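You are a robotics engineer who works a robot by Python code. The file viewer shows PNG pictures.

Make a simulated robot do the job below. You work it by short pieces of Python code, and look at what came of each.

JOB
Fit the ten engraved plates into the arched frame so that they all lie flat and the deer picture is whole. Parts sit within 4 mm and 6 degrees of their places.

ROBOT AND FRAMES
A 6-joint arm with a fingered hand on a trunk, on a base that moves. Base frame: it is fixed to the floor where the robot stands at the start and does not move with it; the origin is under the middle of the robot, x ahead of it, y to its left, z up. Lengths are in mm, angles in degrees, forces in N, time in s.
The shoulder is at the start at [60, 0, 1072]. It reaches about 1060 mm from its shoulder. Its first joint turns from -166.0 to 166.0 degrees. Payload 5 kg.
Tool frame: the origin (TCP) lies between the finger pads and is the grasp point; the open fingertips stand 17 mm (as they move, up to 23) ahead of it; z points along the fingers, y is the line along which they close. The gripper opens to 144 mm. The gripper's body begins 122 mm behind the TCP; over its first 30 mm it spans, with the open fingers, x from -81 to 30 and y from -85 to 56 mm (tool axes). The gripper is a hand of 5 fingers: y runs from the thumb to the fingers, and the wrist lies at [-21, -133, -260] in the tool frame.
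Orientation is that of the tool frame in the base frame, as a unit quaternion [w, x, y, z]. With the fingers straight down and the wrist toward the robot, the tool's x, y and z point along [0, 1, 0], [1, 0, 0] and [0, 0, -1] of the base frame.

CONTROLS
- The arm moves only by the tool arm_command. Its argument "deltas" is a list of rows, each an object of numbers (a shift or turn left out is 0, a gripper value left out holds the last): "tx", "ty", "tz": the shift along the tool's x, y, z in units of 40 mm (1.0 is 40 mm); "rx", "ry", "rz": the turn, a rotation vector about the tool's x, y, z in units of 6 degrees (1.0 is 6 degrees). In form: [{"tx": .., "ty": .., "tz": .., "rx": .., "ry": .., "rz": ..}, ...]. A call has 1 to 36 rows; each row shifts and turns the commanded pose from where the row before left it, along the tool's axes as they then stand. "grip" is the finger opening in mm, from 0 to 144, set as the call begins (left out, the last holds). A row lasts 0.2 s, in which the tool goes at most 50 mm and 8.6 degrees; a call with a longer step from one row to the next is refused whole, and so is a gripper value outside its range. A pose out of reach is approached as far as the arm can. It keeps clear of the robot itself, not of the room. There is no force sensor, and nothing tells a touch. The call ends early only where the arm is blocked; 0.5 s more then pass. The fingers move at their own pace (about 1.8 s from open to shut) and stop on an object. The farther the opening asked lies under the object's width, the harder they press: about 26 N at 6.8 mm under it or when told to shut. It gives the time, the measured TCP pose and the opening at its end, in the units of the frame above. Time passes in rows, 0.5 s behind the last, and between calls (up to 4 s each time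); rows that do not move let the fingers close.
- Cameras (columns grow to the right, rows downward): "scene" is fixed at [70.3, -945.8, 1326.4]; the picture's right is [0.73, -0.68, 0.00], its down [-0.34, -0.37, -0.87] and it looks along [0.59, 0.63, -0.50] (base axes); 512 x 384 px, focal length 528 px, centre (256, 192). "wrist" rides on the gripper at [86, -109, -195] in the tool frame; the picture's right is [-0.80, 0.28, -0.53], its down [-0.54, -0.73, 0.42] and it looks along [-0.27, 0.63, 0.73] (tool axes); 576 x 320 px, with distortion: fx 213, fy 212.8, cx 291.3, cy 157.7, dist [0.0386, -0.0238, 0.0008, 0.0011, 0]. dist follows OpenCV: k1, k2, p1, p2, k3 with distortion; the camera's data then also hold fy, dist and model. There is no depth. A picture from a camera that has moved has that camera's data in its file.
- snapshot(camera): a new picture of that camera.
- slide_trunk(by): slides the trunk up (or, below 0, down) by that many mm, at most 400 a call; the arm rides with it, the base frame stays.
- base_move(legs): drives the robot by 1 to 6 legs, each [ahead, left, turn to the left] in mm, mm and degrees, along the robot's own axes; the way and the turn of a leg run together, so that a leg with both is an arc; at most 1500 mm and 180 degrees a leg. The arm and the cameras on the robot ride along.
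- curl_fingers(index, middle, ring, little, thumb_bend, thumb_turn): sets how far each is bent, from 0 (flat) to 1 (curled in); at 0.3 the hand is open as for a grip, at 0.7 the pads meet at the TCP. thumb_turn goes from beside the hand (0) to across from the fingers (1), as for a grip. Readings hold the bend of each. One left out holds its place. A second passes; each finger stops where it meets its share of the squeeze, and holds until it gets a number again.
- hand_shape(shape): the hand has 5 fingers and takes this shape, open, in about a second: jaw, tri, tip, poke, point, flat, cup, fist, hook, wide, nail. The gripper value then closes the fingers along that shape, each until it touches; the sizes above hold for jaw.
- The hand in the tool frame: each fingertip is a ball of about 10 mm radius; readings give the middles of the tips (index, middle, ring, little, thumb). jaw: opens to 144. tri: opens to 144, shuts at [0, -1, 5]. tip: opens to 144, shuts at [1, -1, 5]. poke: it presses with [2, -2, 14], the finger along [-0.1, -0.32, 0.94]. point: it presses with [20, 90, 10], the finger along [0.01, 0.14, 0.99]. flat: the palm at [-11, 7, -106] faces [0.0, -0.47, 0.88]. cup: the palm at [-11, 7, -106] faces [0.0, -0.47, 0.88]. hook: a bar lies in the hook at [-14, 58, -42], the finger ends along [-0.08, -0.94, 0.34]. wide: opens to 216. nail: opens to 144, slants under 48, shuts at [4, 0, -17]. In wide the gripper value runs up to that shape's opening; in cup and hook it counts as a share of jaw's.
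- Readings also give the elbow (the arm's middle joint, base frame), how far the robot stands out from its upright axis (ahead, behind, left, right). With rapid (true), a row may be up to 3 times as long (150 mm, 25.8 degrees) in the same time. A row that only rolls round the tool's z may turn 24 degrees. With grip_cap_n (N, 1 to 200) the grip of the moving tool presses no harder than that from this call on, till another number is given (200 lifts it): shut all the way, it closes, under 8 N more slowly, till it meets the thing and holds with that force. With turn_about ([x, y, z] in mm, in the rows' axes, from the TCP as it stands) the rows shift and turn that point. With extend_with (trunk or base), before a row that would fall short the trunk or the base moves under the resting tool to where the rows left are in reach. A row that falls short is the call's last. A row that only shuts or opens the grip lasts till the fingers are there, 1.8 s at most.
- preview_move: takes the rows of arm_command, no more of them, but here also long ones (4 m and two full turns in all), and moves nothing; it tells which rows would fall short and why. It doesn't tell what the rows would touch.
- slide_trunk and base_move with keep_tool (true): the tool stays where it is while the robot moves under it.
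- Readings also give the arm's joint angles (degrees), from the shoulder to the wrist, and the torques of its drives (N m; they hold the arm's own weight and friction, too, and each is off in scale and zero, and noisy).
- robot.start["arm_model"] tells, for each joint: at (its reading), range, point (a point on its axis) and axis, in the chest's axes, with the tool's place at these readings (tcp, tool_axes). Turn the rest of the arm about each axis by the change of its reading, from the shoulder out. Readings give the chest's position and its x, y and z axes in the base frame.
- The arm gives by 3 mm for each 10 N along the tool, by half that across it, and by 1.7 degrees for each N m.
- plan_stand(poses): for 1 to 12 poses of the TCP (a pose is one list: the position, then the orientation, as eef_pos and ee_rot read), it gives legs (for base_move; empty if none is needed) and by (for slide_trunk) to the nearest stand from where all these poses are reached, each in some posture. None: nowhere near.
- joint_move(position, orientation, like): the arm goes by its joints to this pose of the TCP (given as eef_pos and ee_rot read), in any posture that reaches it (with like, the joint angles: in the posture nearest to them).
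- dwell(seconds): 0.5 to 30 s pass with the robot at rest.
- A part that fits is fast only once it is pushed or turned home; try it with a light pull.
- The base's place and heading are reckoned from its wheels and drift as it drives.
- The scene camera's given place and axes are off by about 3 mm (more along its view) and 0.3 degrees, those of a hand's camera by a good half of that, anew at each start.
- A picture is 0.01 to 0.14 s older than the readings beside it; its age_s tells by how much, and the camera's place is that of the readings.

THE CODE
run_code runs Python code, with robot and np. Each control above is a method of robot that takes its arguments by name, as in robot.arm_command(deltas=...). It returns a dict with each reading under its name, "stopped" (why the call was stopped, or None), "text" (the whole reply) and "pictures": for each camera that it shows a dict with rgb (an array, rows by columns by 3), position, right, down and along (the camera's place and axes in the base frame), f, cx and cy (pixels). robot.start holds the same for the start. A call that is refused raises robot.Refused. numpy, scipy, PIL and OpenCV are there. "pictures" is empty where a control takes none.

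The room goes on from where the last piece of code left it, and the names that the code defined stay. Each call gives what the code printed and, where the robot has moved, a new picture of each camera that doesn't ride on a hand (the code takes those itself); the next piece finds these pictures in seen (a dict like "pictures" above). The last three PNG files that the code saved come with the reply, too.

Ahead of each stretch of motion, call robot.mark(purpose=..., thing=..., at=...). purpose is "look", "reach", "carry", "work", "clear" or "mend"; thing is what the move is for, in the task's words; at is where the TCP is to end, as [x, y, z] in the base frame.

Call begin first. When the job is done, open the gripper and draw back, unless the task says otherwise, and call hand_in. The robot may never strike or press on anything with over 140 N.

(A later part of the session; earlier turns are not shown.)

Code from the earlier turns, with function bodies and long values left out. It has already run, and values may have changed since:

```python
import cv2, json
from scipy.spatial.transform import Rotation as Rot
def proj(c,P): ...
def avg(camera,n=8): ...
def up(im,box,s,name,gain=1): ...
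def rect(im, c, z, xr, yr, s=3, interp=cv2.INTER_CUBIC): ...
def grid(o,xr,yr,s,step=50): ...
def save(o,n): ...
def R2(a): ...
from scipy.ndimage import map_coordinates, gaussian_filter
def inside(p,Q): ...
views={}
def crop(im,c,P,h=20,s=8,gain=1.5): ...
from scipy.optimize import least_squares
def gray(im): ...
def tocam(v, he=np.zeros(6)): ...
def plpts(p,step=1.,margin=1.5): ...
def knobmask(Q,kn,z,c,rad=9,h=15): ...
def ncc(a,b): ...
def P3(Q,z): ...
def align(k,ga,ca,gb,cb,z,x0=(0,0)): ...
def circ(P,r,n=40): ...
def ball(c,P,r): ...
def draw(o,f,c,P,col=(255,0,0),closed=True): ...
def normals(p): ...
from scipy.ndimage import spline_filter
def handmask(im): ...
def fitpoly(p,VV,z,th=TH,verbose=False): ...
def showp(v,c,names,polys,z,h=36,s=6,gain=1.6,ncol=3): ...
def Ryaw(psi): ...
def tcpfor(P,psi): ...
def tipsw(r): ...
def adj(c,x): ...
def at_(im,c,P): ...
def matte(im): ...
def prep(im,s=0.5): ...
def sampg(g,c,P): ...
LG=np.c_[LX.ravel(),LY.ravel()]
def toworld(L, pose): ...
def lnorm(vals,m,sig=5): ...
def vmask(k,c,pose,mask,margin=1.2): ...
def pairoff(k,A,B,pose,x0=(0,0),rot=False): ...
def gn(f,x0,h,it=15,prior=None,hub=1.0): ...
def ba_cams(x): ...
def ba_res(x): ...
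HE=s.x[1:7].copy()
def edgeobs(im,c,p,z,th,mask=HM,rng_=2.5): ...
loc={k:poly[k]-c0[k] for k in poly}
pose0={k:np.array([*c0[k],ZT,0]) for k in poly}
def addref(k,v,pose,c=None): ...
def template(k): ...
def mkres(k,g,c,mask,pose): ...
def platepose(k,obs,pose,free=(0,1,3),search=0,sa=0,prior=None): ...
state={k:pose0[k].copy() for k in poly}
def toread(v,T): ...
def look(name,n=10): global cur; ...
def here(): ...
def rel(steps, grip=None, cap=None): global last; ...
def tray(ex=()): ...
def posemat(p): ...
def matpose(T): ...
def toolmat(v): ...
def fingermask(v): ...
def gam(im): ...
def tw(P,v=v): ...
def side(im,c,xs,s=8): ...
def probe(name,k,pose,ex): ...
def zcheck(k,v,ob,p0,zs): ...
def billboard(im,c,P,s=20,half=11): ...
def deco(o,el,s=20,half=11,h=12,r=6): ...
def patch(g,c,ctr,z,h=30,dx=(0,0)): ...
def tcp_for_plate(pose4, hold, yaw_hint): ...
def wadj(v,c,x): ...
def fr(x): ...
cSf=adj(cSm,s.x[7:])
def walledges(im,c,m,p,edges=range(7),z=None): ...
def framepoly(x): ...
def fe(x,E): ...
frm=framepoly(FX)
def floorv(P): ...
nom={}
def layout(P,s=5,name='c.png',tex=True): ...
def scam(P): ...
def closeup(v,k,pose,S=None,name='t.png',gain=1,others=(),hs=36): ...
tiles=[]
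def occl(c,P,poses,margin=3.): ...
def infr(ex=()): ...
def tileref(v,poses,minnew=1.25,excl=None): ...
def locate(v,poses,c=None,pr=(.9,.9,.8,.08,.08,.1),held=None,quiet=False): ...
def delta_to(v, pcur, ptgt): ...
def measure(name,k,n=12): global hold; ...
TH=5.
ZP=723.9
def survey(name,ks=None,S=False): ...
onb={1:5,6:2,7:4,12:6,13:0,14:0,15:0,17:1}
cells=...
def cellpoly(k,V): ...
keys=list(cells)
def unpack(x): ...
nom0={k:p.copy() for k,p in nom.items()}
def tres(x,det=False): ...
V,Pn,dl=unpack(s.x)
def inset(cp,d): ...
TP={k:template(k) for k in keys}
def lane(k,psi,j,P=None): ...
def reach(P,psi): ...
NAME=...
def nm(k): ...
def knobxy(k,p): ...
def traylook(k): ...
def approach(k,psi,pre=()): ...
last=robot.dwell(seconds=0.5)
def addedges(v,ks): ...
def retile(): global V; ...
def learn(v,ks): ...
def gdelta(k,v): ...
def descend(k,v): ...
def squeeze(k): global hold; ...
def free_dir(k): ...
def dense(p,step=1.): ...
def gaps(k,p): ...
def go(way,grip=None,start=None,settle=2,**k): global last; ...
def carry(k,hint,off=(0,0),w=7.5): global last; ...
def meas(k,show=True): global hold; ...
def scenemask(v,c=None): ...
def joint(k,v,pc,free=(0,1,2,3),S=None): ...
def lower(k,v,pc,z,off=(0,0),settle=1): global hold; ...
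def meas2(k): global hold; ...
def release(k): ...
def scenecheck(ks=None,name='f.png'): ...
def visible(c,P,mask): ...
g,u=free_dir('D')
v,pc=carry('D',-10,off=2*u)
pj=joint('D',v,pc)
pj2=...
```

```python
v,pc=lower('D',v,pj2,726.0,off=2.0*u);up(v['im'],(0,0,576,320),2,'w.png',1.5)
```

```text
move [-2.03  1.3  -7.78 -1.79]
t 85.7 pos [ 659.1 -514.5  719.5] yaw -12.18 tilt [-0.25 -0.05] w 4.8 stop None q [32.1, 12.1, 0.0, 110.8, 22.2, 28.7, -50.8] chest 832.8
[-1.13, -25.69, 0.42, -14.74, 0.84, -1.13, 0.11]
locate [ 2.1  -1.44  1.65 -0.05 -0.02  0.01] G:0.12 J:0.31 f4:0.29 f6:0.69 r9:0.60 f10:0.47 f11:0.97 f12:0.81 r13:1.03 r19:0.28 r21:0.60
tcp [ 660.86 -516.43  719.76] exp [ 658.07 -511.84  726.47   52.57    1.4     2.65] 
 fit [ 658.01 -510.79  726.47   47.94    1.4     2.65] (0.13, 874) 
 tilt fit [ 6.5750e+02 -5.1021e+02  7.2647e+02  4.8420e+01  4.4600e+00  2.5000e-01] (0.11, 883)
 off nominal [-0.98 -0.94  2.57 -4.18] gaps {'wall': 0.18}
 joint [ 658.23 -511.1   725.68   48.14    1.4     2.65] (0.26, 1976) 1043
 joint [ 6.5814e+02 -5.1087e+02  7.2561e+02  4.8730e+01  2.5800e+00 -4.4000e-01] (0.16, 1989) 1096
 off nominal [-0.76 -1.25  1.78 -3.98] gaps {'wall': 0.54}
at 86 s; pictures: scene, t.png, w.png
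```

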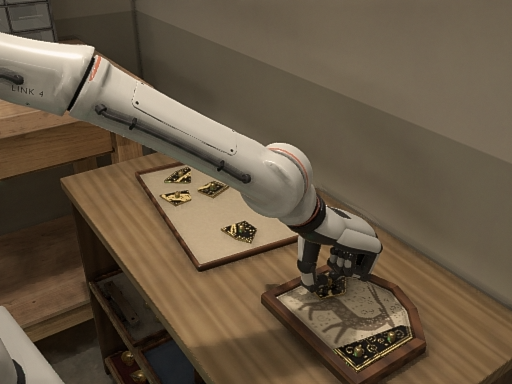

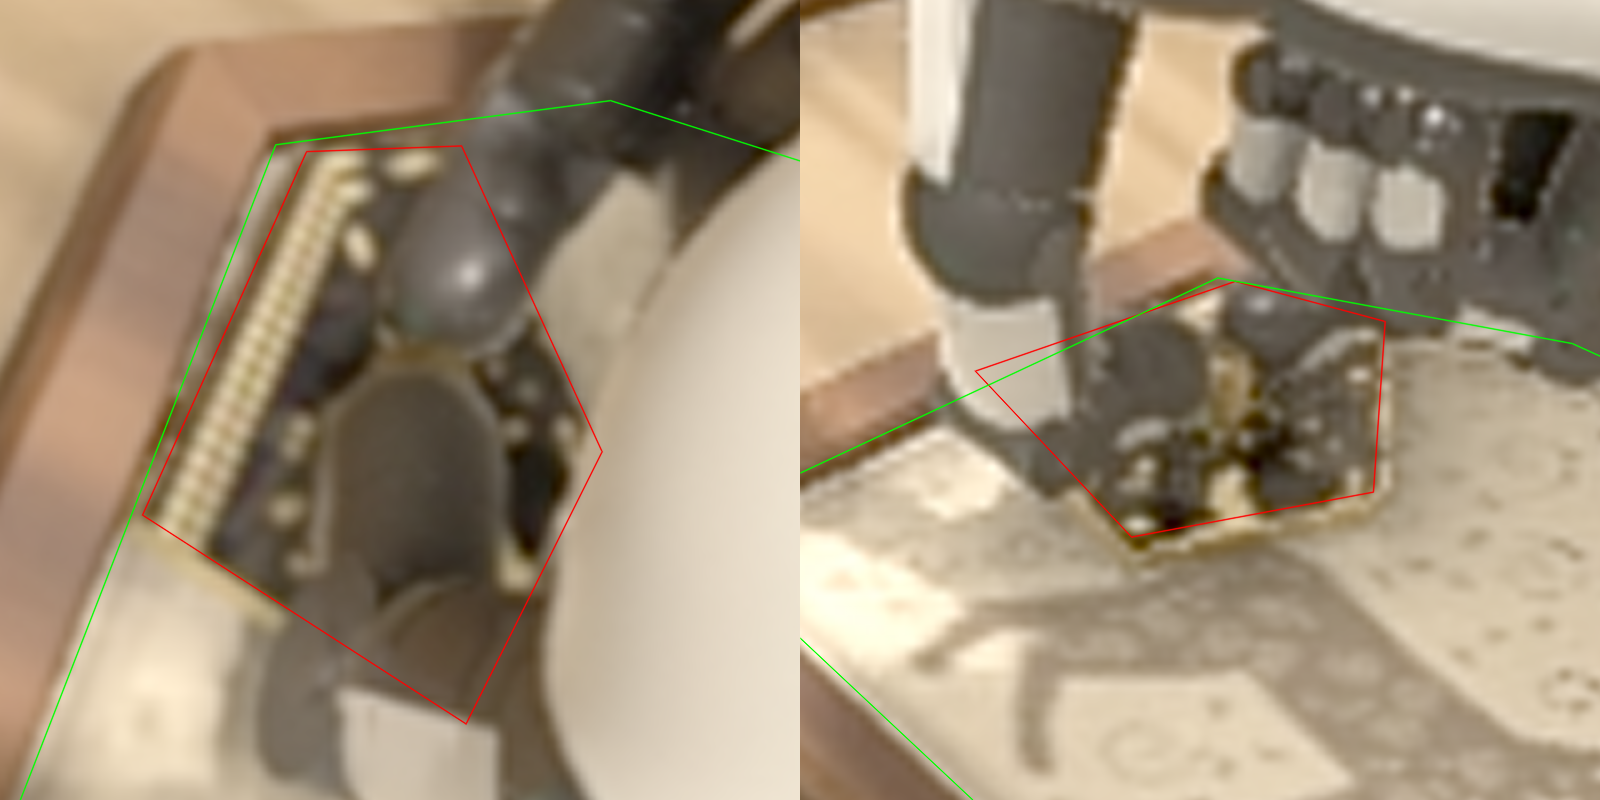

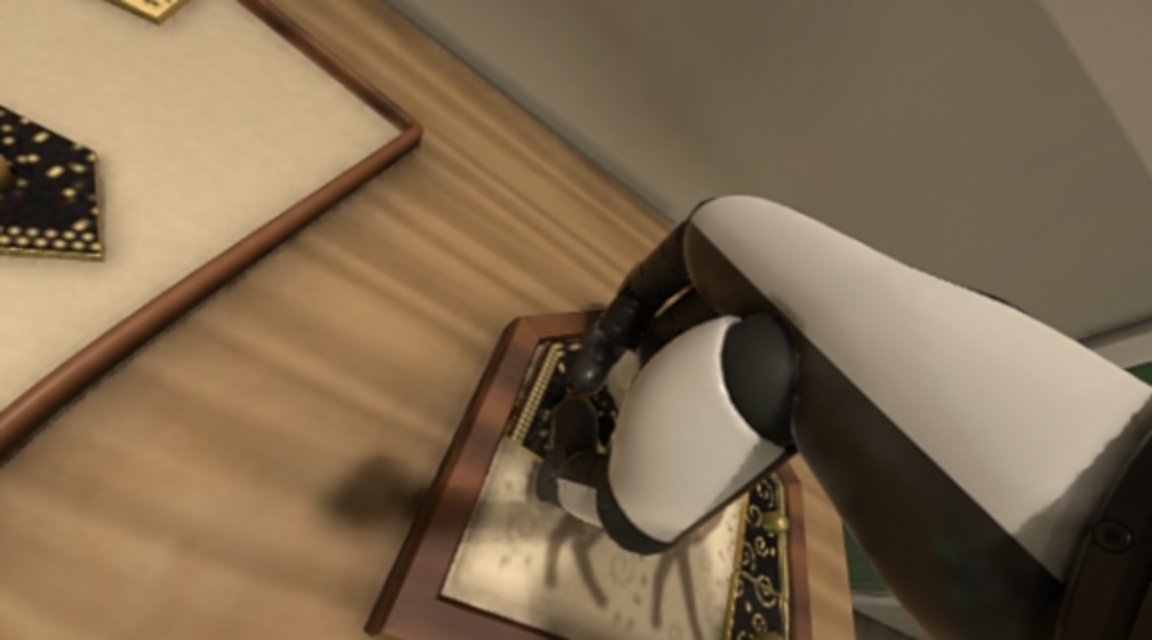

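```python
pc=np.array([658.14,-510.87,725.6,48.6,2.58,-0.44])
v,pc=lower('D',v,pc,723.9,off=np.array([0.1,0.2]))
```

```text
move [ 1.29  1.4  -1.7   3.52]
t 86.5 pos [ 660.8 -513.8  718.5] yaw -8.76 tilt [0.09 0.07] w 4.8 stop None q [32.8, 12.8, 0.0, 110.1, 26.0, 30.6, -58.3] chest 832.8
[-3.03, -25.22, 1.08, -14.55, 1.17, -0.7, 0.19]
locate [ 1.54 -0.84  1.7  -0.05 -0.03  0.01] G:0.13 J:0.27 f4:0.28 f6:0.70 r9:0.50 f10:0.56 f11:0.94 f12:0.45 r13:0.97 r19:0.29 r21:0.62
tcp [ 662.28 -515.36  719.01] exp [ 6.5922e+02 -5.0998e+02  7.2486e+02  5.1870e+01  2.7400e+00 -5.1000e-01] 
 fit [ 6.5895e+02 -5.0979e+02  7.2486e+02  5.1540e+01  2.7400e+00 -5.1000e-01] (0.11, 889) 
 tilt fit [ 6.5907e+02 -5.0992e+02  7.2486e+02  5.1550e+01  1.9200e+00 -3.7000e-01] (0.11, 887)
 off nominal [-0.04  0.05  0.96 -0.58] gaps {'wall': 0.97}
 joint [ 6.5921e+02 -5.0984e+02  7.2486e+02  5.1680e+01  2.7400e+00 -5.1000e-01] (0.17, 2000) 1109
 joint [ 6.5916e+02 -5.0998e+02  7.2481e+02  5.1560e+01  1.6900e+00 -5.6000e-01] (0.17, 1997) 1110
 off nominal [ 0.22  0.    0.96 -0.44] gaps {'wall': 1.05}
at 87 s; pictures: scene, t.png
```

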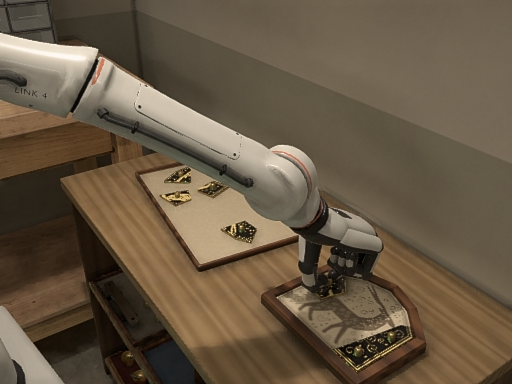

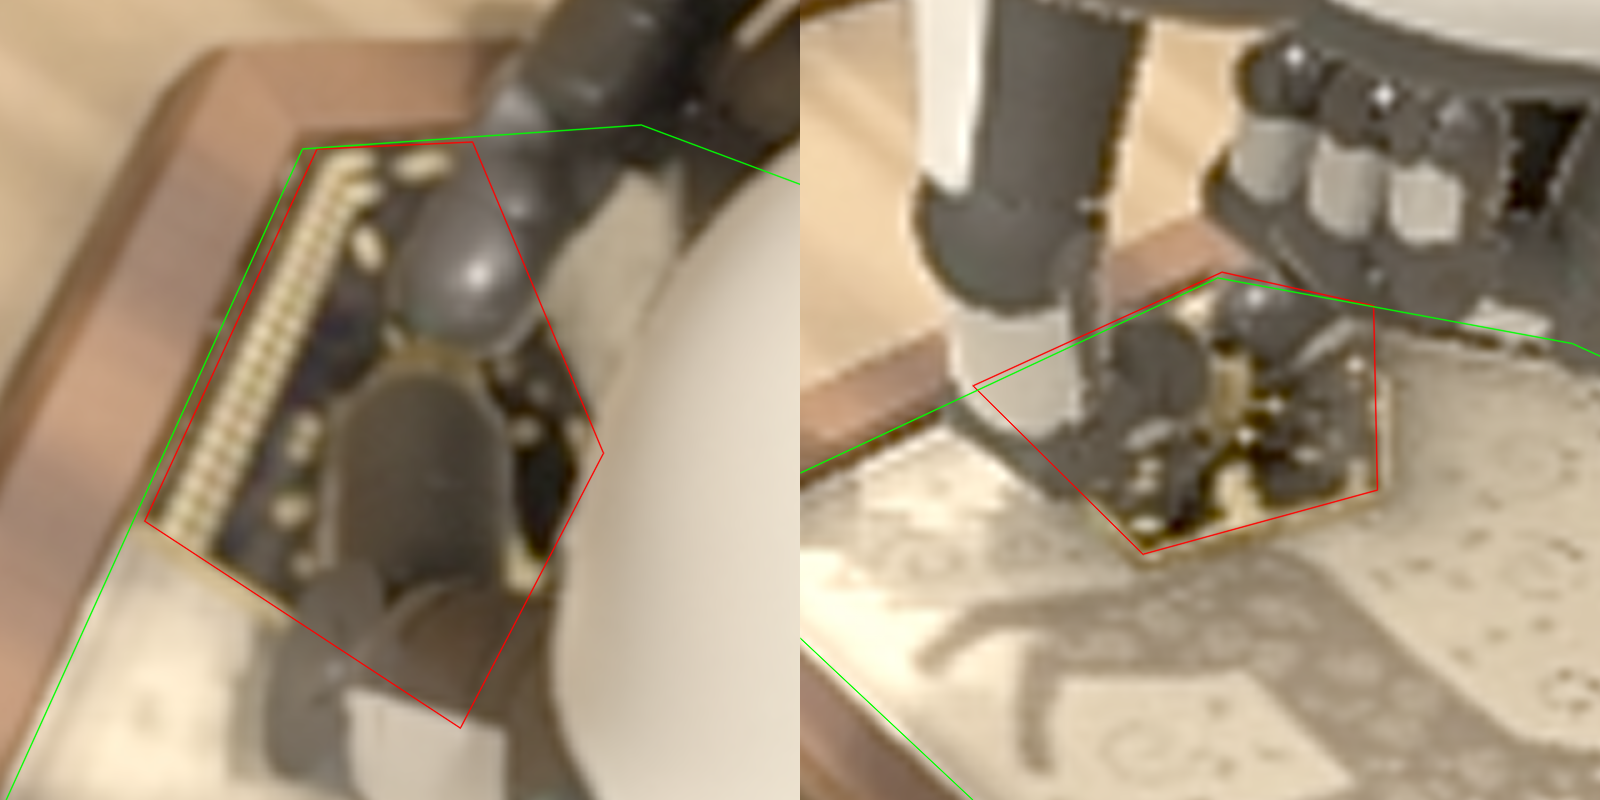

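```python
v=release('D')
v=approach('A',-40);o=scenecheck()
```

```text
t 89.0 pos [ 661.  -508.3  744.9] yaw -8.76 tilt [0.09 0.07] w 20.5 stop None q [32.2, 10.6, 0.0, 109.0, 21.2, 33.7, -54.4] chest 832.8
locate [ 1.41 -1.37  1.5  -0.06 -0.02  0.05] G:0.11 J:0.32 f4:0.19 f6:0.70 r9:0.48 f10:0.73 f11:1.14 f12:0.86 r13:1.06 r19:0.36 r21:0.59
D [ 659.58 -510.11  723.9    52.35] (0.26, 1421) off nominal [ 0.58 -0.26  0.    0.23]
every row is in reach
t 92.7 pos [844.1 -50.2 730.1] yaw -39.95 tilt [0.06 0.15] w 20.5 stop None q [-24.0, 40.7, 0.0, 66.5, -57.9, 71.1, 60.0] chest 833.3
locate [-2.68  1.11  0.69 -0.04  0.04 -0.13] F:0.02 H:0.11
tcp [842.73 -50.18 730.1 ] plate [ 8.4620e+02 -4.6440e+01  7.1172e+02  1.6000e-01] (0.1, 1327) moved [ 0.48 -0.27  0.    0.16] knob in tool [ 5.29 -0.31 18.39]
 scene D off nominal [ 0.51 -0.03 -0.09] 0.27 vs state [-0.08  0.22 -0.32]
 scene G off nominal [-0.82  0.9   0.31] 0.26 vs state [-0.34  0.08  0.01]
 scene J off nominal [0.02 0.02 0.13] 0.17 vs state [ 0.06 -0.07  0.31]
at 93 s; pictures: scene, t.png, f.png
```

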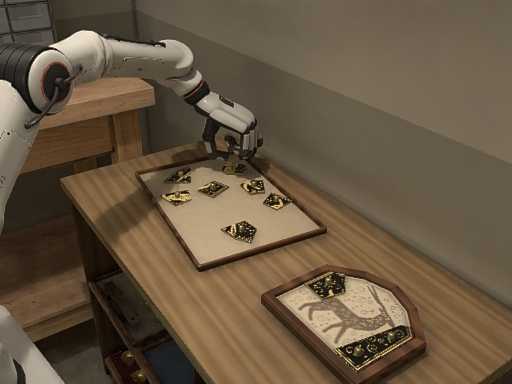

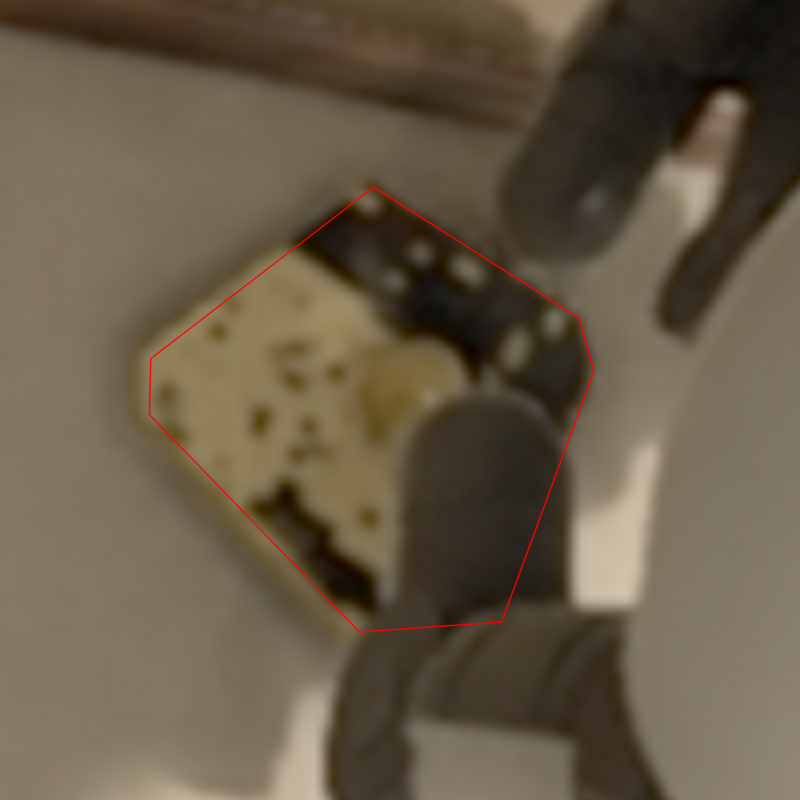

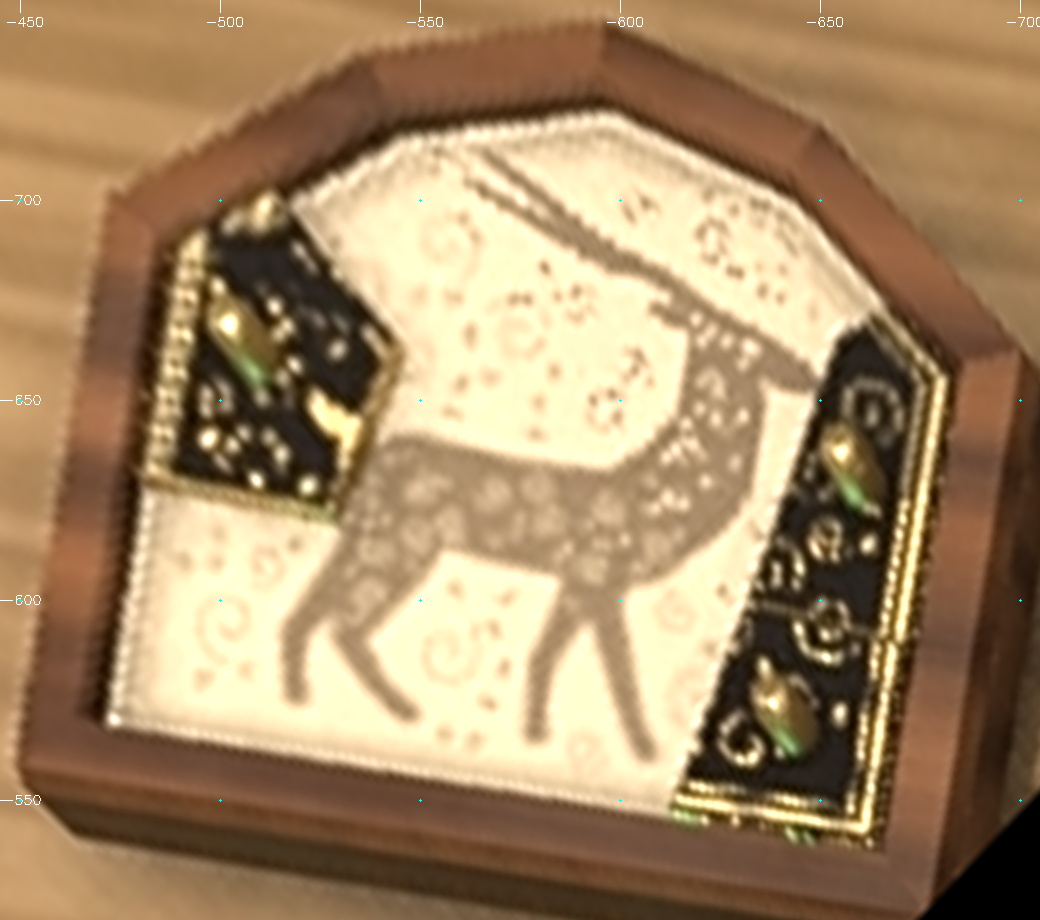

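```python
def locate(v,poses,c=None,pr=(1.5,1.5,.8,.08,.08,.1),held=None,quiet=False):
    c=c or tocam(v,HE);x=np.zeros(6);inframe=v['p'][1]<-420;x0=np.array([0,0,1.1 if inframe else 0.45,0,0,0])
    F=[(k,mkres(k,v['g'],c,v['m'],p),p) for k,p in poses.items()];F=[(k,(lambda cc,fn=fn,p=p:fn(cc,p))) for k,fn,p in F if fn]
    if inframe:
        oc=dict(infr());oc.update(held or {})
        for i,t in enumerate(tiles):
            m=t['m'].copy()
            if not m.any():continue
            P=t['P'][m];m[m]=visible(c,P,v['m'])&occl(c,P,oc)
            if m.sum()<200:continue
            a=lnorm(t['val'][m],m);P=t['P'][m]
            F.append((t['kind']+str(i),(lambda cc,a=a,P=P,m=m:lnorm(sampg(v['g'],cc,P),m)-a)))
    cc=lambda x:wadj(v,c,x);x=x0.copy()
    for rep in range(2):
        f=lambda x:np.concatenate([fn(cc(x)) for k,fn in F])
        x=gn(f,x,[.2,.2,.2,.05,.05,.05],prior=(x0,4/np.array(pr)**2),hub=0.7)
        F2=[(k,fn) for k,fn in F if np.mean(fn(cc(x))**2)<0.55]
        if len(F2)==len(F) or not F2:break
        F=F2
    v['cm']=cc(x);v['pm']=v['p']+x[:3];v['Rm']=Rot.from_rotvec(np.radians(x[3:])).as_matrix()@v['R']
    if not quiet: print('locate',np.round(x,2),' '.join('%s:%.2f'%(k,np.mean(fn(v['cm'])**2)) for k,fn in F))
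    return x
for k in 'DGJ': state[k]=(state[k][:4]+o[k])/2
learn(v,'A')
v=descend('A',v);closeup(v,'A',state['A'])
```

```text
t 93.9 pos [844.9 -49.2 706.7] yaw -39.95 tilt [0.06 0.15] w 21.0 stop None q [-24.1, 42.0, 0.0, 67.8, -58.1, 68.7, 62.7] chest 833.4
[-0.94, -34.46, 0.91, -13.15, -1.6, -0.71, -0.01]
locate [-2.35  1.67  0.48 -0.    0.   -0.03] F:0.19
tcp [843.01 -49.34 705.41] plate [ 8.4542e+02 -4.6480e+01  7.1172e+02  4.8000e-01] (0.09, 855) moved [-0.78 -0.03  0.    0.31] knob in tool [ 3.98 -0.55 -6.31]
left [ 0.7  -0.63 -0.09]
at 94 s; pictures: scene, t.png
```

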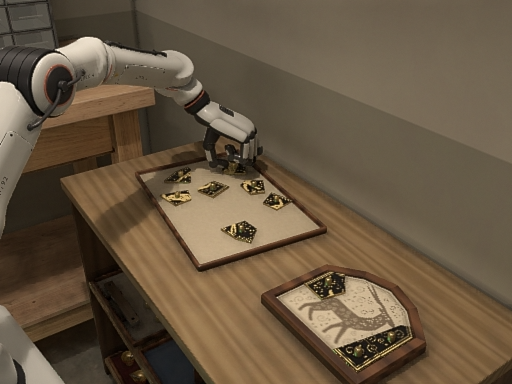

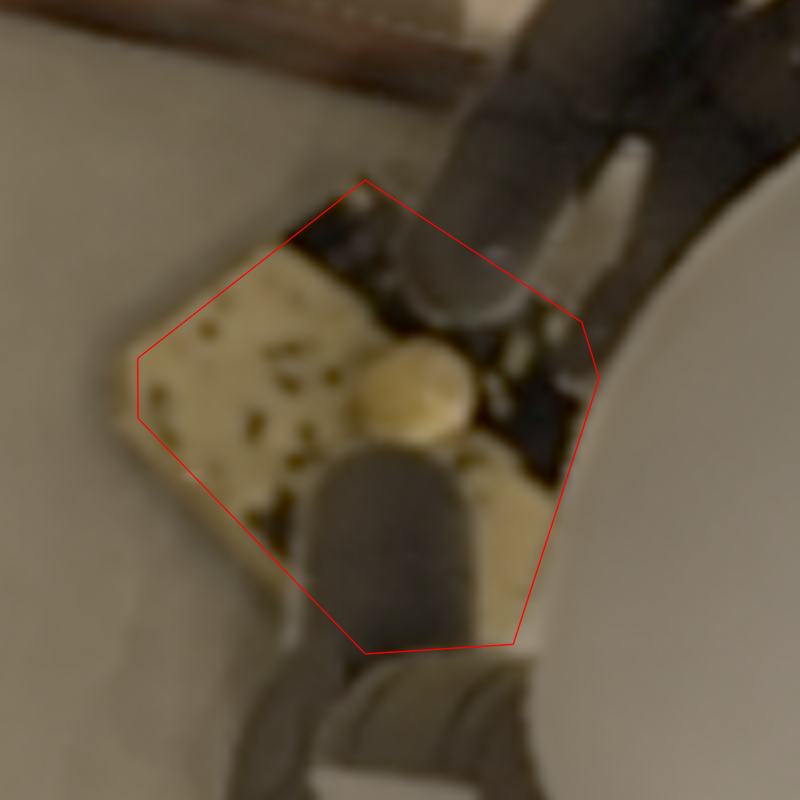

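```python
def lumedges(v,k,pose):
    # luminance silhouette edges against the felt, only where the rim is dark
    c=v['cm'];p=toworld(loc[k],pose)[:,:2];N=normals(p);g=spline_filter(gray(v['im']));mask=cv2.dilate(v['m'],np.ones((5,5),np.uint8));out=[]
    for i in range(len(p)):
        a,b=p[i],p[(i+1)%len(p)];L=np.linalg.norm(b-a);near=(c['C'][:2]-a)@N[i]>0;zz=pose[2]-TH if near else pose[2];r=[]
        for t in np.arange(3,L-2.9,1.5):
            q=a+(b-a)*t/L;d=np.arange(-3.5,4,0.1);Q=P3(q+np.outer(d,N[i]),zz)
            if not visible(c,Q,mask).all():continue
            pr=sampg(g,c,Q);o_=pr[-8:].mean();lo=pr[5:35].min()
            if lo>0.4*o_:continue
            j=np.where(pr<(o_+lo)/2)[0][-1];r.append(d[j])
        if len(r)>1: out.append((i,'n' if near else 'f',len(r),round(float(np.median(r)),2)))
    return out
for n in [a for a in views if a.startswith('A_')]+['J_2']:
    vv=views[n];pp=platepose('A',[(vv['g'],vv['cm'],vv['m'])],state['A'])[0];print(n,lumedges(vv,'A',pp))
for k in 'BCEFHI':
    for n in ['J_2','g8','a1']+[a for a in views if a.startswith('D_')][1:2]:
        try: print(k,n,lumedges(views[n],k,state[k]))
        except Exception as e: pass
```

```text
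A_18 [(0, 'f', 7, 0.4), (6, 'n', 7, 1.2)]
A_19 [(6, 'n', 7, 1.0)]
J_2 [(0, 'f', 21, 0.3), (1, 'f', 2, 0.35), (4, 'n', 9, -0.8), (6, 'f', 8, 0.8)]
B J_2 [(0, 'f', 16, 0.35), (1, 'f', 25, -0.1), (2, 'f', 6, 0.35), (4, 'n', 3, -0.4)]
B g8 [(0, 'f', 12, 0.1), (1, 'f', 10, -0.3), (4, 'f', 5, 0.2)]
B a1 [(0, 'f', 10, -0.05), (1, 'f', 27, -0.2), (4, 'f', 4, -0.1)]
B D_11 [(0, 'f', 8, 0.35), (1, 'f', 30, 0.35), (2, 'n', 18, -0.15), (3, 'f', 4, -0.35)]
C J_2 [(3, 'f', 11, 0.1)]
C g8 []
C a1 [(1, 'n', 28, 0.05), (3, 'n', 11, 0.0)]
C D_11 [(0, 'f', 14, -0.1), (1, 'n', 26, -0.65), (2, 'f', 24, 0.4), (3, 'f', 15, 0.5)]
E J_2 [(4, 'f', 13, -0.3), (5, 'n', 2, -0.45), (6, 'n', 11, -0.2)]
E g8 [(1, 'f', 28, 0.4), (2, 'f', 4, 0.75), (3, 'f', 5, 0.4), (4, 'f', 16, 0.2)]
E a1 [(1, 'f', 15, 0.5), (3, 'f', 3, 0.3), (4, 'f', 14, -0.1)]
E D_11 []
F J_2 [(0, 'n', 5, -1.3), (2, 'n', 11, 0.3), (3, 'f', 14, 0.3), (4, 'f', 14, 0.55)]
F g8 [(1, 'n', 2, -0.85), (2, 'f', 11, 0.1), (4, 'n', 25, 0.2)]
F a1 [(2, 'f', 8, 0.15)]
F D_11 []
H J_2 [(3, 'f', 12, 0.0)]
H g8 [(1, 'n', 3, -0.2), (2, 'n', 15, -0.8), (4, 'f', 3, 0.2)]
H a1 [(0, 'n', 6, -0.75), (1, 'n', 2, -0.75), (2, 'f', 18, -0.05), (3, 'f', 21, 0.1), (4, 'f', 25, 0.2)]
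H D_11 [(3, 'n', 7, -1.6)]
I J_2 [(0, 'n', 11, -1.0), (1, 'f', 34, 0.3), (2, 'f', 10, 0.0), (3, 'f', 9, -0.6)]
I g8 [(0, 'n', 14, -0.45), (1, 'f', 33, 0.1), (2, 'f', 10, 0.35), (3, 'n', 2, 0.0)]
I a1 [(0, 'n', 13, -0.7), (1, 'f', 33, 0.0), (2, 'f', 9, 0.2)]
I D_11 []
at 94 s; pictures: none, as the robot has not moved
```

```python
def edgepts(v,k,pose):
    c=v['cm'];p=toworld(loc[k],pose)[:,:2];N=normals(p);g=spline_filter(gray(v['im']));mt=spline_filter(gaussian_filter(matte(v['im']),0.5));mask=cv2.dilate(v['m'],np.ones((5,5),np.uint8));out=[]
    for i in range(len(p)):
        a,b=p[i],p[(i+1)%len(p)];L=np.linalg.norm(b-a);sl=(c['C'][:2]-a)@N[i]/(c['C'][2]-pose[2]);near=sl>0;zz=pose[2]-TH if near else pose[2];e=(b-a)/L
        for t in np.arange(3,L-2.9,1.5):
            q=a+e*t;u=proj(c,[[*q,zz],[*(q+e),zz],[*(q+N[i]),zz]]);dd=u[1]-u[0];n=np.array([-dd[1],dd[0]])/np.linalg.norm(dd);sc=abs(n@(u[2]-u[0]))
            d=np.arange(-3.5,4.5,0.1)/sc;Q=P3(q+np.outer(d,N[i]),zz)
            if sc<0.4 or not visible(c,Q,mask).all():continue
            pr=sampg(g,c,Q);o_=pr[-10:].mean();lo=pr[10:35].min();side=max(sl,0)*TH*sc
            if pr[-10:].std()>0.04*o_:continue
            if lo<0.35*o_ and side<0.4:
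                j=np.where(pr<(o_+lo)/2)[0][-1];cls=0;dj=d[j]+0.05/sc
            else:
                pm=np.mean([sampg(mt,c,Q+np.r_[e*s_,0]) for s_ in(-.7,0,.7)],0);om=pm[-12:].mean()
                if om<8 or om<0.19*o_:continue
                j=np.where(pm<0.6*om)[0]
                if not len(j):continue
                dj=d[j[-1]]+0.05/sc;cls=1 if side>1.2 else (2 if lo>0.8*o_ else 3)
            if abs(dj)*sc>2.5:continue
            out.append((*((q+N[i]*dj-pose[:2])@R2(pose[3])),sc,cls))
    return np.array(out).reshape(-1,4)
EP={k:[] for k in keys}
def collect(v,ks,P=None):
    for k in ks:
        p=(P or state)[k][:4]
        try:
            if (TP[k][0]&vmask(k,v['cm'],p,v['m'],1.8)).sum()<700:continue
            a=platepose(k,[(v['g'],v['cm'],v['m'])],p)
        except Exception: continue
        if a[1]<0.35 and np.abs(a[0]-p).max()<2: EP[k].append(edgepts(v,k,a[0]))
for n in ['a1','a2','g0b','g2','g8','J_2','D_11','A_18','A_19']:
    ks=[k for k in keys if not((k=='G' and n not in('a1','a2')) or (k=='J' and n[0] in 'DA') or (k=='D' and n[0]=='A'))]
    collect(views[n],ks,pose0)
print({k:np.bincount(np.vstack(EP[k])[:,3].astype(int),minlength=4).tolist() for k in keys})
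def tres2(x,det=False):
    V,P,_=unpack(x[:67]);dl=x[64];bs=np.r_[0,x[65:68]];r=[];D={}
    for k in keys:
        E=EPs[k];cp=cellpoly(k,V);Q=toworld(E[:,:2],P[k])[:,:2];N=normals(cp);d=Q@N.T-(cp*N).sum(1);j=d.argmax(1);cl=E[:,3].astype(int)
        e=d.max(1)+dl-bs[cl]/E[:,2];w=np.minimum(E[:,2],1.2)*np.array([1,.8,.6,.6])[cl]/np.sqrt(np.bincount(j)[j]/8+1);r.append(e*w/0.2);D[k]=[round(float(np.median(e[j==i])),1) if (j==i).sum()>2 else None for i in range(len(cp))]
    if det:return D
    Nf=normals(frm);r.append([(V[a]-frm[i])@Nf[i]/0.02 for a,i in onb.items()]);r.append(x[34:64]/np.tile([.5,.5,.8],10));r.append(x[:34]/3)
    return np.concatenate(r)
def retile():
    global V,EPs,DL
    EPs={k:np.vstack(EP[k]) for k in keys}
    s=least_squares(tres2,np.r_[np.zeros(64),0.8,0,0,0],loss='soft_l1');V,Pn,_=unpack(s.x[:67]);DL=s.x[64];print('inset,bias',np.round(s.x[64:],2),tres2(s.x,True))
    print('change',{k:np.round(Pn[k]-nom[k],1)[[0,1,3]].tolist() for k in keys});print('vs print',{k:np.round(Pn[k]-nom0[k],1)[[0,1,3]].tolist() for k in keys})
    for k in keys: loc[k]=(inset(cellpoly(k,V),DL)-Pn[k][:2])@R2(Pn[k][3]);nom[k]=Pn[k]
# print matching again with the sharper templates
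for k in keys:
    tm,tv=TP[k];m=tm&(inside(loc[k],LG)>2.5);A_=lnorm(tv[m],m);L=LG[m]
    f=lambda x_:-lnorm(floorv(toworld(L,[x_[0],x_[1],0,x_[2]])),m)-A_
    q=gn(f,nom0[k][[0,1,3]],[.2,.2,.4]);print(k,np.round(q-nom0[k][[0,1,3]],2),round(float(np.mean(f(q)**2)),2),end='; ');nom0[k][[0,1,3]]=q
retile()
for k in 'GJD':print(k,np.round(state[k]-nom[k],2),gaps(k,state[k]))
```

```text
{'A': [200, 229, 61, 55], 'B': [182, 177, 49, 98], 'C': [99, 75, 27, 27], 'D': [105, 92, 5, 131], 'E': [185, 219, 73, 224], 'F': [52, 212, 61, 467], 'G': [40, 68, 0, 45], 'H': [143, 113, 6, 30], 'I': [246, 216, 154, 143], 'J': [333, 5, 4, 191]}
A [-0.07  0.67  0.05] 0.32; B [-0.48 -0.06  0.93] 0.27; C [ 0.3  -0.26 -0.52] 0.35; D [-0.15 -0.19  0.12] 0.45; E [-0.04 -0.12 -0.02] 0.32; F [-0.05 -0.18  0.18] 0.1; G [-0.22 -0.03  0.25] 0.36; H [ 0.   -0.02  0.05] 0.37; I [-0.1   0.13  0.16] 0.3; J [-0.04  0.04  0.13] 0.41; inset,bias [0.83 0.54 0.33 0.25] {'A': [-0.1, -0.1, 0.0, -0.0, 0.1, -0.3, 0.1], 'B': [0.0, -0.3, -0.1, 0.2, 0.1], 'C': [0.1, 0.1, -0.0, 0.0], 'D': [0.4, 0.1, 0.2, 0.3, 0.0], 'E': [None, -0.0, -0.1, -0.1, 0.0, 0.0, -0.1], 'F': [0.1, -0.1, 0.0, -0.1, 0.0], 'G': [-0.2, -0.0, -0.4, -0.1], 'H': [-0.0, -0.1, -0.1, -0.1, 0.0], 'I': [0.1, 0.1, 0.1, 0.0], 'J': [-0.1, -0.1, 0.1, -0.4, 0.0]}
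change {'A': [-0.4, -0.1, -0.5], 'B': [-0.2, 0.1, -0.0], 'C': [0.1, -0.6, -0.5], 'D': [-0.7, 0.3, 0.2], 'E': [0.0, 0.6, 0.0], 'F': [-0.1, -0.1, 0.0], 'G': [-0.3, 0.0, -0.4], 'H': [0.0, 0.5, -0.0], 'I': [-0.1, 0.3, -0.1], 'J': [0.0, 0.1, 0.1]}
vs print {'A': [0.5, 0.3, -1.0], 'B': [-0.1, -0.3, -0.6], 'C': [-0.4, -0.0, 0.2], 'D': [0.2, -0.4, -0.1], 'E': [-0.1, -0.4, -0.2], 'F': [-0.2, 0.0, -0.2], 'G': [0.1, -0.2, -0.6], 'H': [0.1, 0.5, 0.2], 'I': [-0.6, -0.8, -0.7], 'J': [0.4, -0.5, -0.4]}
G [-0.35  0.85  0.    0.7 ] {'wall': 0.3, 'J': 1.88}
J [-0.02 -0.01  0.   -0.14] {'wall': 1.04, 'G': 1.88}
D [ 1.23 -0.44  0.   -0.17] {'wall': 0.26}
at 94 s; pictures: none, as the robot has not moved
```

```python
laid=['G','J','D']
def edgeidx(k):
    c=cells[k];return {frozenset((c[i],c[(i+1)%len(c)])):i for i in range(len(c))}
EI={k:edgeidx(k) for k in keys};shared=[];walls=[]
for k in keys:
    for e,i in EI[k].items():
        js=[j for j in keys if j!=k and e in EI[j]]
        if not js: walls.append((k,i))
        elif k<js[0]: shared.append((k,i,js[0],EI[js[0]][e]))
def allgaps(P):
    W={k:toworld(loc[k],P[k][:4])[:,:2] for k in keys};N={k:normals(W[k]) for k in keys};G_={}
    for k,i,j,i2 in shared:
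        q=W[j][[i2,(i2+1)%len(W[j])]];G_[k+j]=(q-W[k][i])@N[k][i]
    for k,i in walls:
        q=W[k][[i,(i+1)%len(W[k])]];Nf=normals(frm);w=np.argmax(Nf@N[k][i]);G_[k+'w%d'%i]=(frm[w]-q)@Nf[w]+0.5
    return G_
def targets():
    free=[k for k in keys if k not in laid]
    def mk(x): 
        P={k:state[k][:4] for k in laid};P.update({k:nom[k]+[x[3*i],x[3*i+1],0,x[3*i+2]] for i,k in enumerate(free)});return P
    f=lambda x:np.r_[np.exp(-np.concatenate(list(allgaps(mk(x)).values()))/0.9),x*0.02]
    s=least_squares(f,np.zeros(3*len(free)));P=mk(s.x)
    print('targets',{k:np.round(P[k]-nom[k],1)[[0,1,3]].tolist() for k in free});print('min gaps',{a:round(float(b.min()),1) for a,b in allgaps(P).items() if b.min()<1.3});return P
nomI={k:p.copy() for k,p in nom.items()}
def settargets():
    for k in keys: nom[k]=nomI[k].copy()
    P=targets()
    for k in keys:
        if k not in laid: nom[k]=P[k]
settargets()
v=squeeze('A');assert 3.5<last['width']<9
u=np.array([-0.35,-0.93])
v,pc=carry('A',0,off=2.5*u);pj=joint('A',v,pc)
if pj is not None: pj2=joint('A',v,pj,free=(0,1,2,3,4,5))
```

```text
targets {'A': [0.2, 0.0, -0.1], 'B': [0.2, 0.3, 0.3], 'C': [0.2, 0.2, 0.1], 'E': [-0.3, -0.3, 0.0], 'F': [0.4, -0.0, 0.0], 'H': [0.1, -0.8, -0.1], 'I': [-0.1, -0.1, -0.0]}
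min gaps {'BG': 1.2, 'DH': 1.2, 'EH': 1.1, 'Dw0': 0.5, 'Ew2': 1.3, 'Fw4': 1.3, 'Gw2': 0.5, 'Hw1': 1.3, 'Jw1': 1.3, 'Jw2': 1.2}
t 96.0 pos [844.5 -49.2 706.3] yaw -39.95 tilt [0.06 0.15] w 7.4 stop None q [-24.1, 42.0, 0.0, 67.9, -58.1, 68.6, 62.8] chest 833.3
[-1.35, -34.62, 0.29, -14.13, -1.44, -1.04, 0.06] [[5.2, 13.1, -15.1], [3.0, -15.8, -17.9]]
locate [-2.48  1.63  0.4  -0.   -0.   -0.03] F:0.10
tcp [842.45 -49.34 704.88] plate [844.44 -45.54 711.72   0.  ] (0.12, 795) moved [-0.98  0.93  0.   -0.48] knob in tool [ 4.6  -1.1  -6.83]
every row is in reach 22 [ 637.5 -569.2  727.7    3.2]
t 101.1 pos [ 636.1 -566.5  729.3] yaw 2.75 tilt [-0.32 -0.17] w 3.4 stop None q [41.4, 16.8, 0.0, 103.0, 28.9, 46.0, -83.9] chest 831.8
[[7.8, 12.2, -14.5], [6.7, -14.7, -18.3]]
locate [ 3.2  -1.69  1.16  0.03  0.01 -0.02] D:0.22 J:0.22 f4:0.15 f6:0.02 f11:0.15 f12:0.18 r13:0.25 f18:0.55 r19:0.17 r21:0.24
tcp [ 639.03 -568.39  728.59] exp [ 6.3796e+02 -5.6423e+02  7.3542e+02  4.2680e+01 -2.0000e-01  3.6000e-01] 
 fit [ 6.3743e+02 -5.6220e+02  7.3542e+02  2.7860e+01 -2.0000e-01  3.6000e-01] (0.17, 656) 
 tilt fit [ 635.39 -560.46  735.42   28.64   11.7    -1.45] (0.06, 741)
 off nominal [  0.6    0.8   11.52 -15.17] gaps {'wall': 46.54, 'D': -4.82}
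 joint [ 6.3643e+02 -5.6319e+02  7.3310e+02  2.3080e+01 -2.0000e-01  3.6000e-01] (0.48, 1724) 921
 joint [ 637.81 -561.79  731.63   28.74   10.62   -2.93] (0.1, 1787) 1039
at 101 s; pictures: scene, t.png
```

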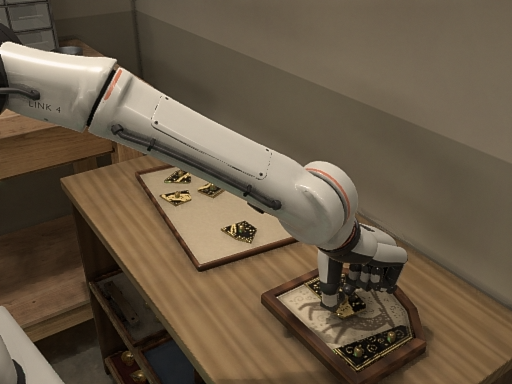

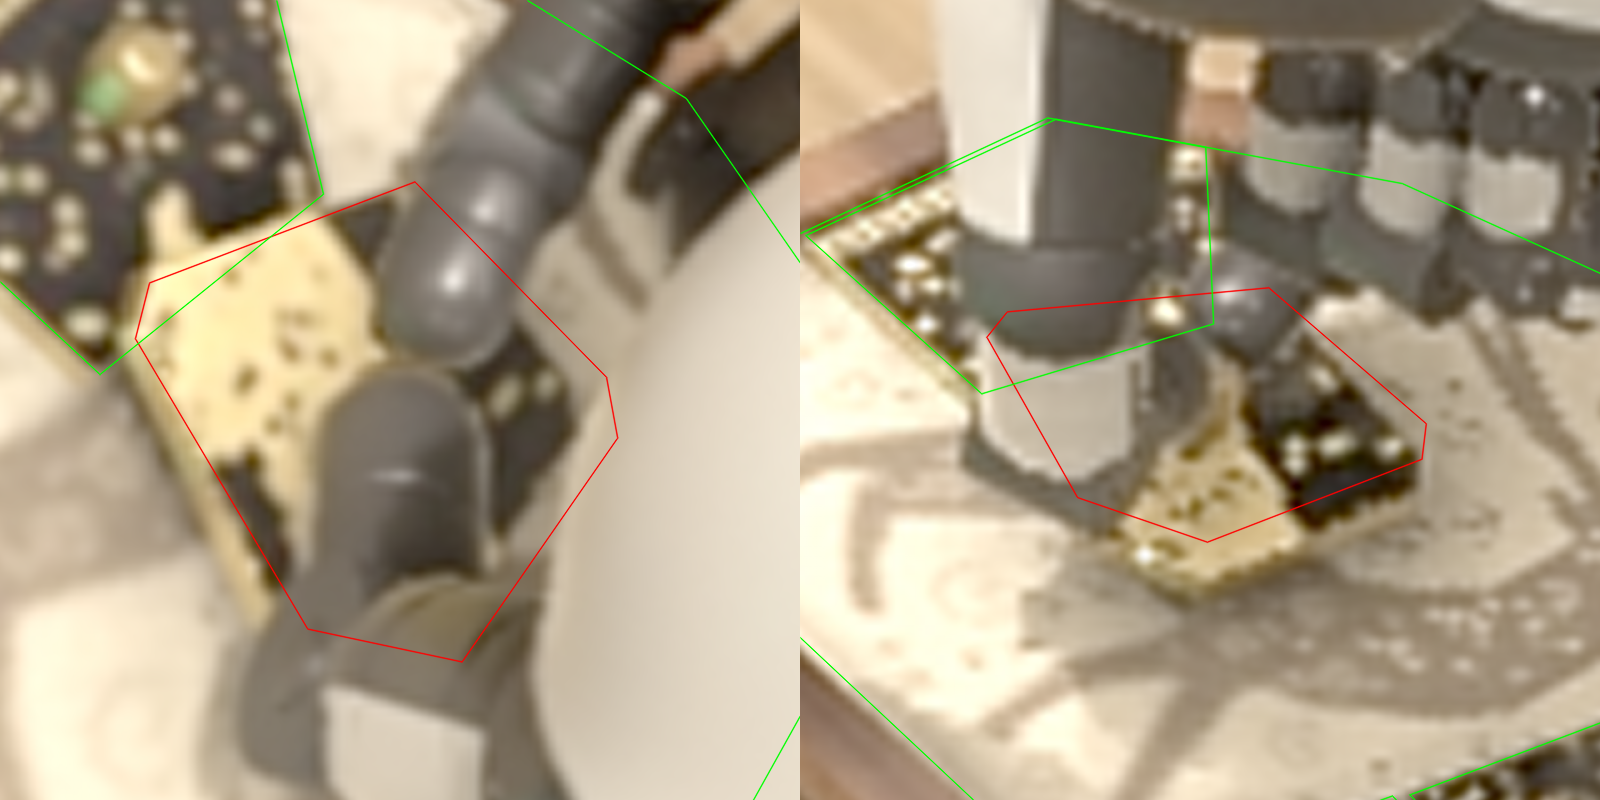

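```python
pl=np.array([637.3,-563.6,731.6,28.7,0,0]);tg=nom['A'].copy();tg[:2]+=3*u;tg[2]=724.0
d=delta_to(v,pl,tg);print(d);hold=np.linalg.inv(toolmat(v))@posemat(pl)
rel([(d[0]*.6,d[1]*.6,-0.8,d[3]*.5),(d[0]*.4,d[1]*.4,-1.2,d[3]*.5),(0,0,-3),(0,0,d[2]+5)]);print(last['joint torques'],np.array(last['fingertips'])[[0,4]].tolist())
v,pc=meas2('A')
```

```text
[-0.39381715 -1.61386694 -7.6        14.32925051]
t 102.4 pos [ 636.6 -566.9  721.8] yaw 17.15 tilt [-0.2  -0.28] w 4.0 stop None q [43.3, 21.6, 0.0, 97.5, 27.7, 57.9, -101.6] chest 831.8
[-0.31, -27.61, 0.19, -13.18, 1.67, 0.31, 0.09] [[7.8, 12.2, -14.5], [6.7, -14.7, -18.3]]
locate [ 2.88 -2.43  1.17 -0.04 -0.    0.03] D:0.13 G:0.15 J:0.34 f2:0.27 f4:0.11 f6:0.02 f11:0.20 f12:0.17 r19:0.20 r21:0.41
tcp [ 639.4  -569.16  721.75] exp [ 6.3652e+02 -5.6494e+02  7.2474e+02  4.3070e+01 -9.0000e-02 -2.1000e-01] 
 fit [ 6.3708e+02 -5.6400e+02  7.2474e+02  4.2830e+01 -9.0000e-02 -2.1000e-01] (0.06, 735) 
 tilt fit [ 6.3674e+02 -5.6385e+02  7.2474e+02  4.3150e+01  2.2700e+00 -2.8000e-01] (0.06, 738)
 off nominal [ 0.26 -1.    0.84 -0.2 ] gaps {'wall': 49.99, 'D': 2.4}
 joint [ 6.3675e+02 -5.6399e+02  7.2470e+02  4.2300e+01 -9.0000e-02 -2.1000e-01] (0.17, 1797) 1054
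 joint [ 6.3675e+02 -5.6383e+02  7.2477e+02  4.3240e+01  2.2000e+00 -2.0000e-01] (0.15, 1798) 1059
 off nominal [-0.07 -0.99  0.8  -0.73] gaps {'wall': 50.25, 'D': 2.27}
at 102 s; pictures: scene, t.png
```

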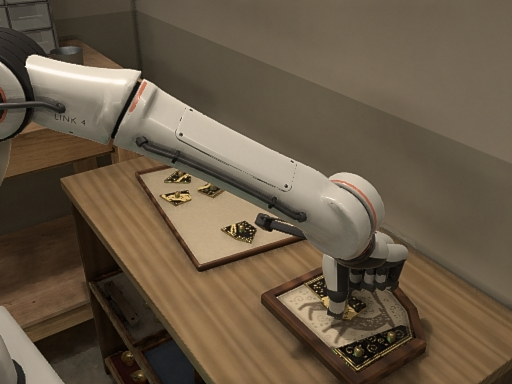

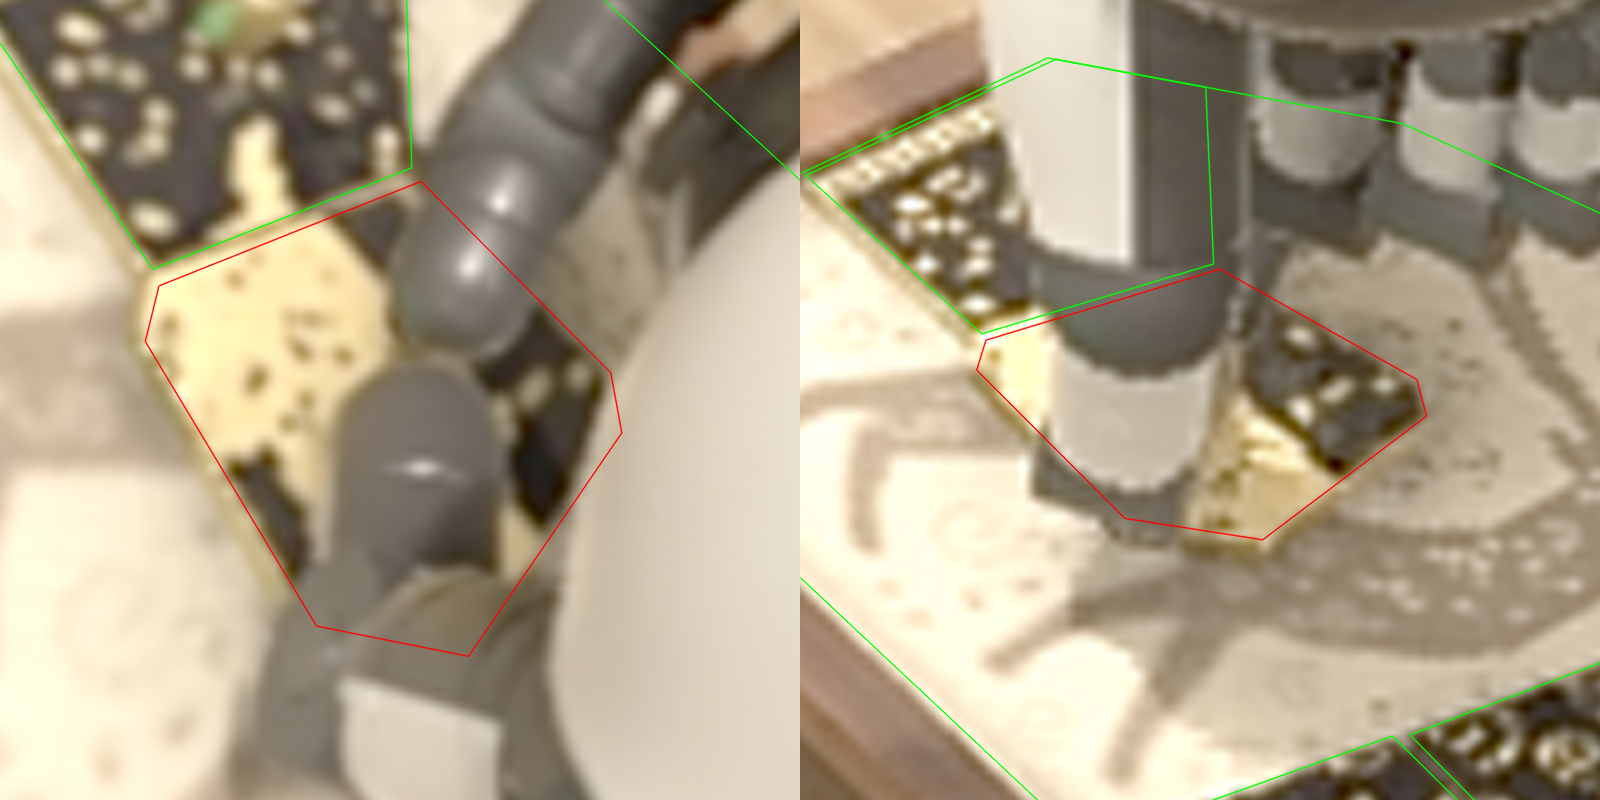

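```python
pc=np.array([636.75,-563.85,724.77,43.2,2.2,-0.2])
v,pc=lower('A',v,pc,723.8,off=np.array([0,0.3]))
```

```text
move [ 0.06  1.14 -0.97 -0.17]
t 103.1 pos [ 636.  -568.   721.7] yaw 16.99 tilt [-0.2  -0.28] w 4.0 stop None q [43.2, 21.6, 0.0, 97.6, 27.8, 57.7, -101.6] chest 831.9
[-0.55, -26.62, 0.88, -12.06, 1.51, 0.37, 0.05]
locate [ 3.09 -1.41  1.36 -0.03 -0.01 -0.03] D:0.13 G:0.21 J:0.23 f2:0.29 f4:0.12 f6:0.02 f11:0.17 f12:0.17 r19:0.21 r21:0.41
tcp [ 639.22 -568.74  720.98] exp [ 6.3658e+02 -5.6343e+02  7.2400e+02  4.3180e+01  2.1800e+00 -1.7000e-01] 
 fit [ 6.3636e+02 -5.6363e+02  7.2400e+02  4.3710e+01  2.1800e+00 -1.7000e-01] (0.06, 724) 
 tilt fit [ 6.3658e+02 -5.6370e+02  7.2400e+02  4.3560e+01  8.0000e-01 -1.7000e-01] (0.06, 725)
 off nominal [-0.46 -0.63  0.1   0.68] gaps {'wall': 50.49, 'D': 2.12}
 joint [ 6.3656e+02 -5.6359e+02  7.2413e+02  4.4250e+01  2.1800e+00 -1.7000e-01] (0.17, 1795) 1072
 joint [ 6.3660e+02 -5.6371e+02  7.2403e+02  4.3520e+01  4.1000e-01 -1.2000e-01] (0.15, 1786) 1067
 off nominal [-0.26 -0.59  0.23  1.22] gaps {'wall': 50.33, 'D': 1.84}
at 103 s; pictures: scene, t.png
```

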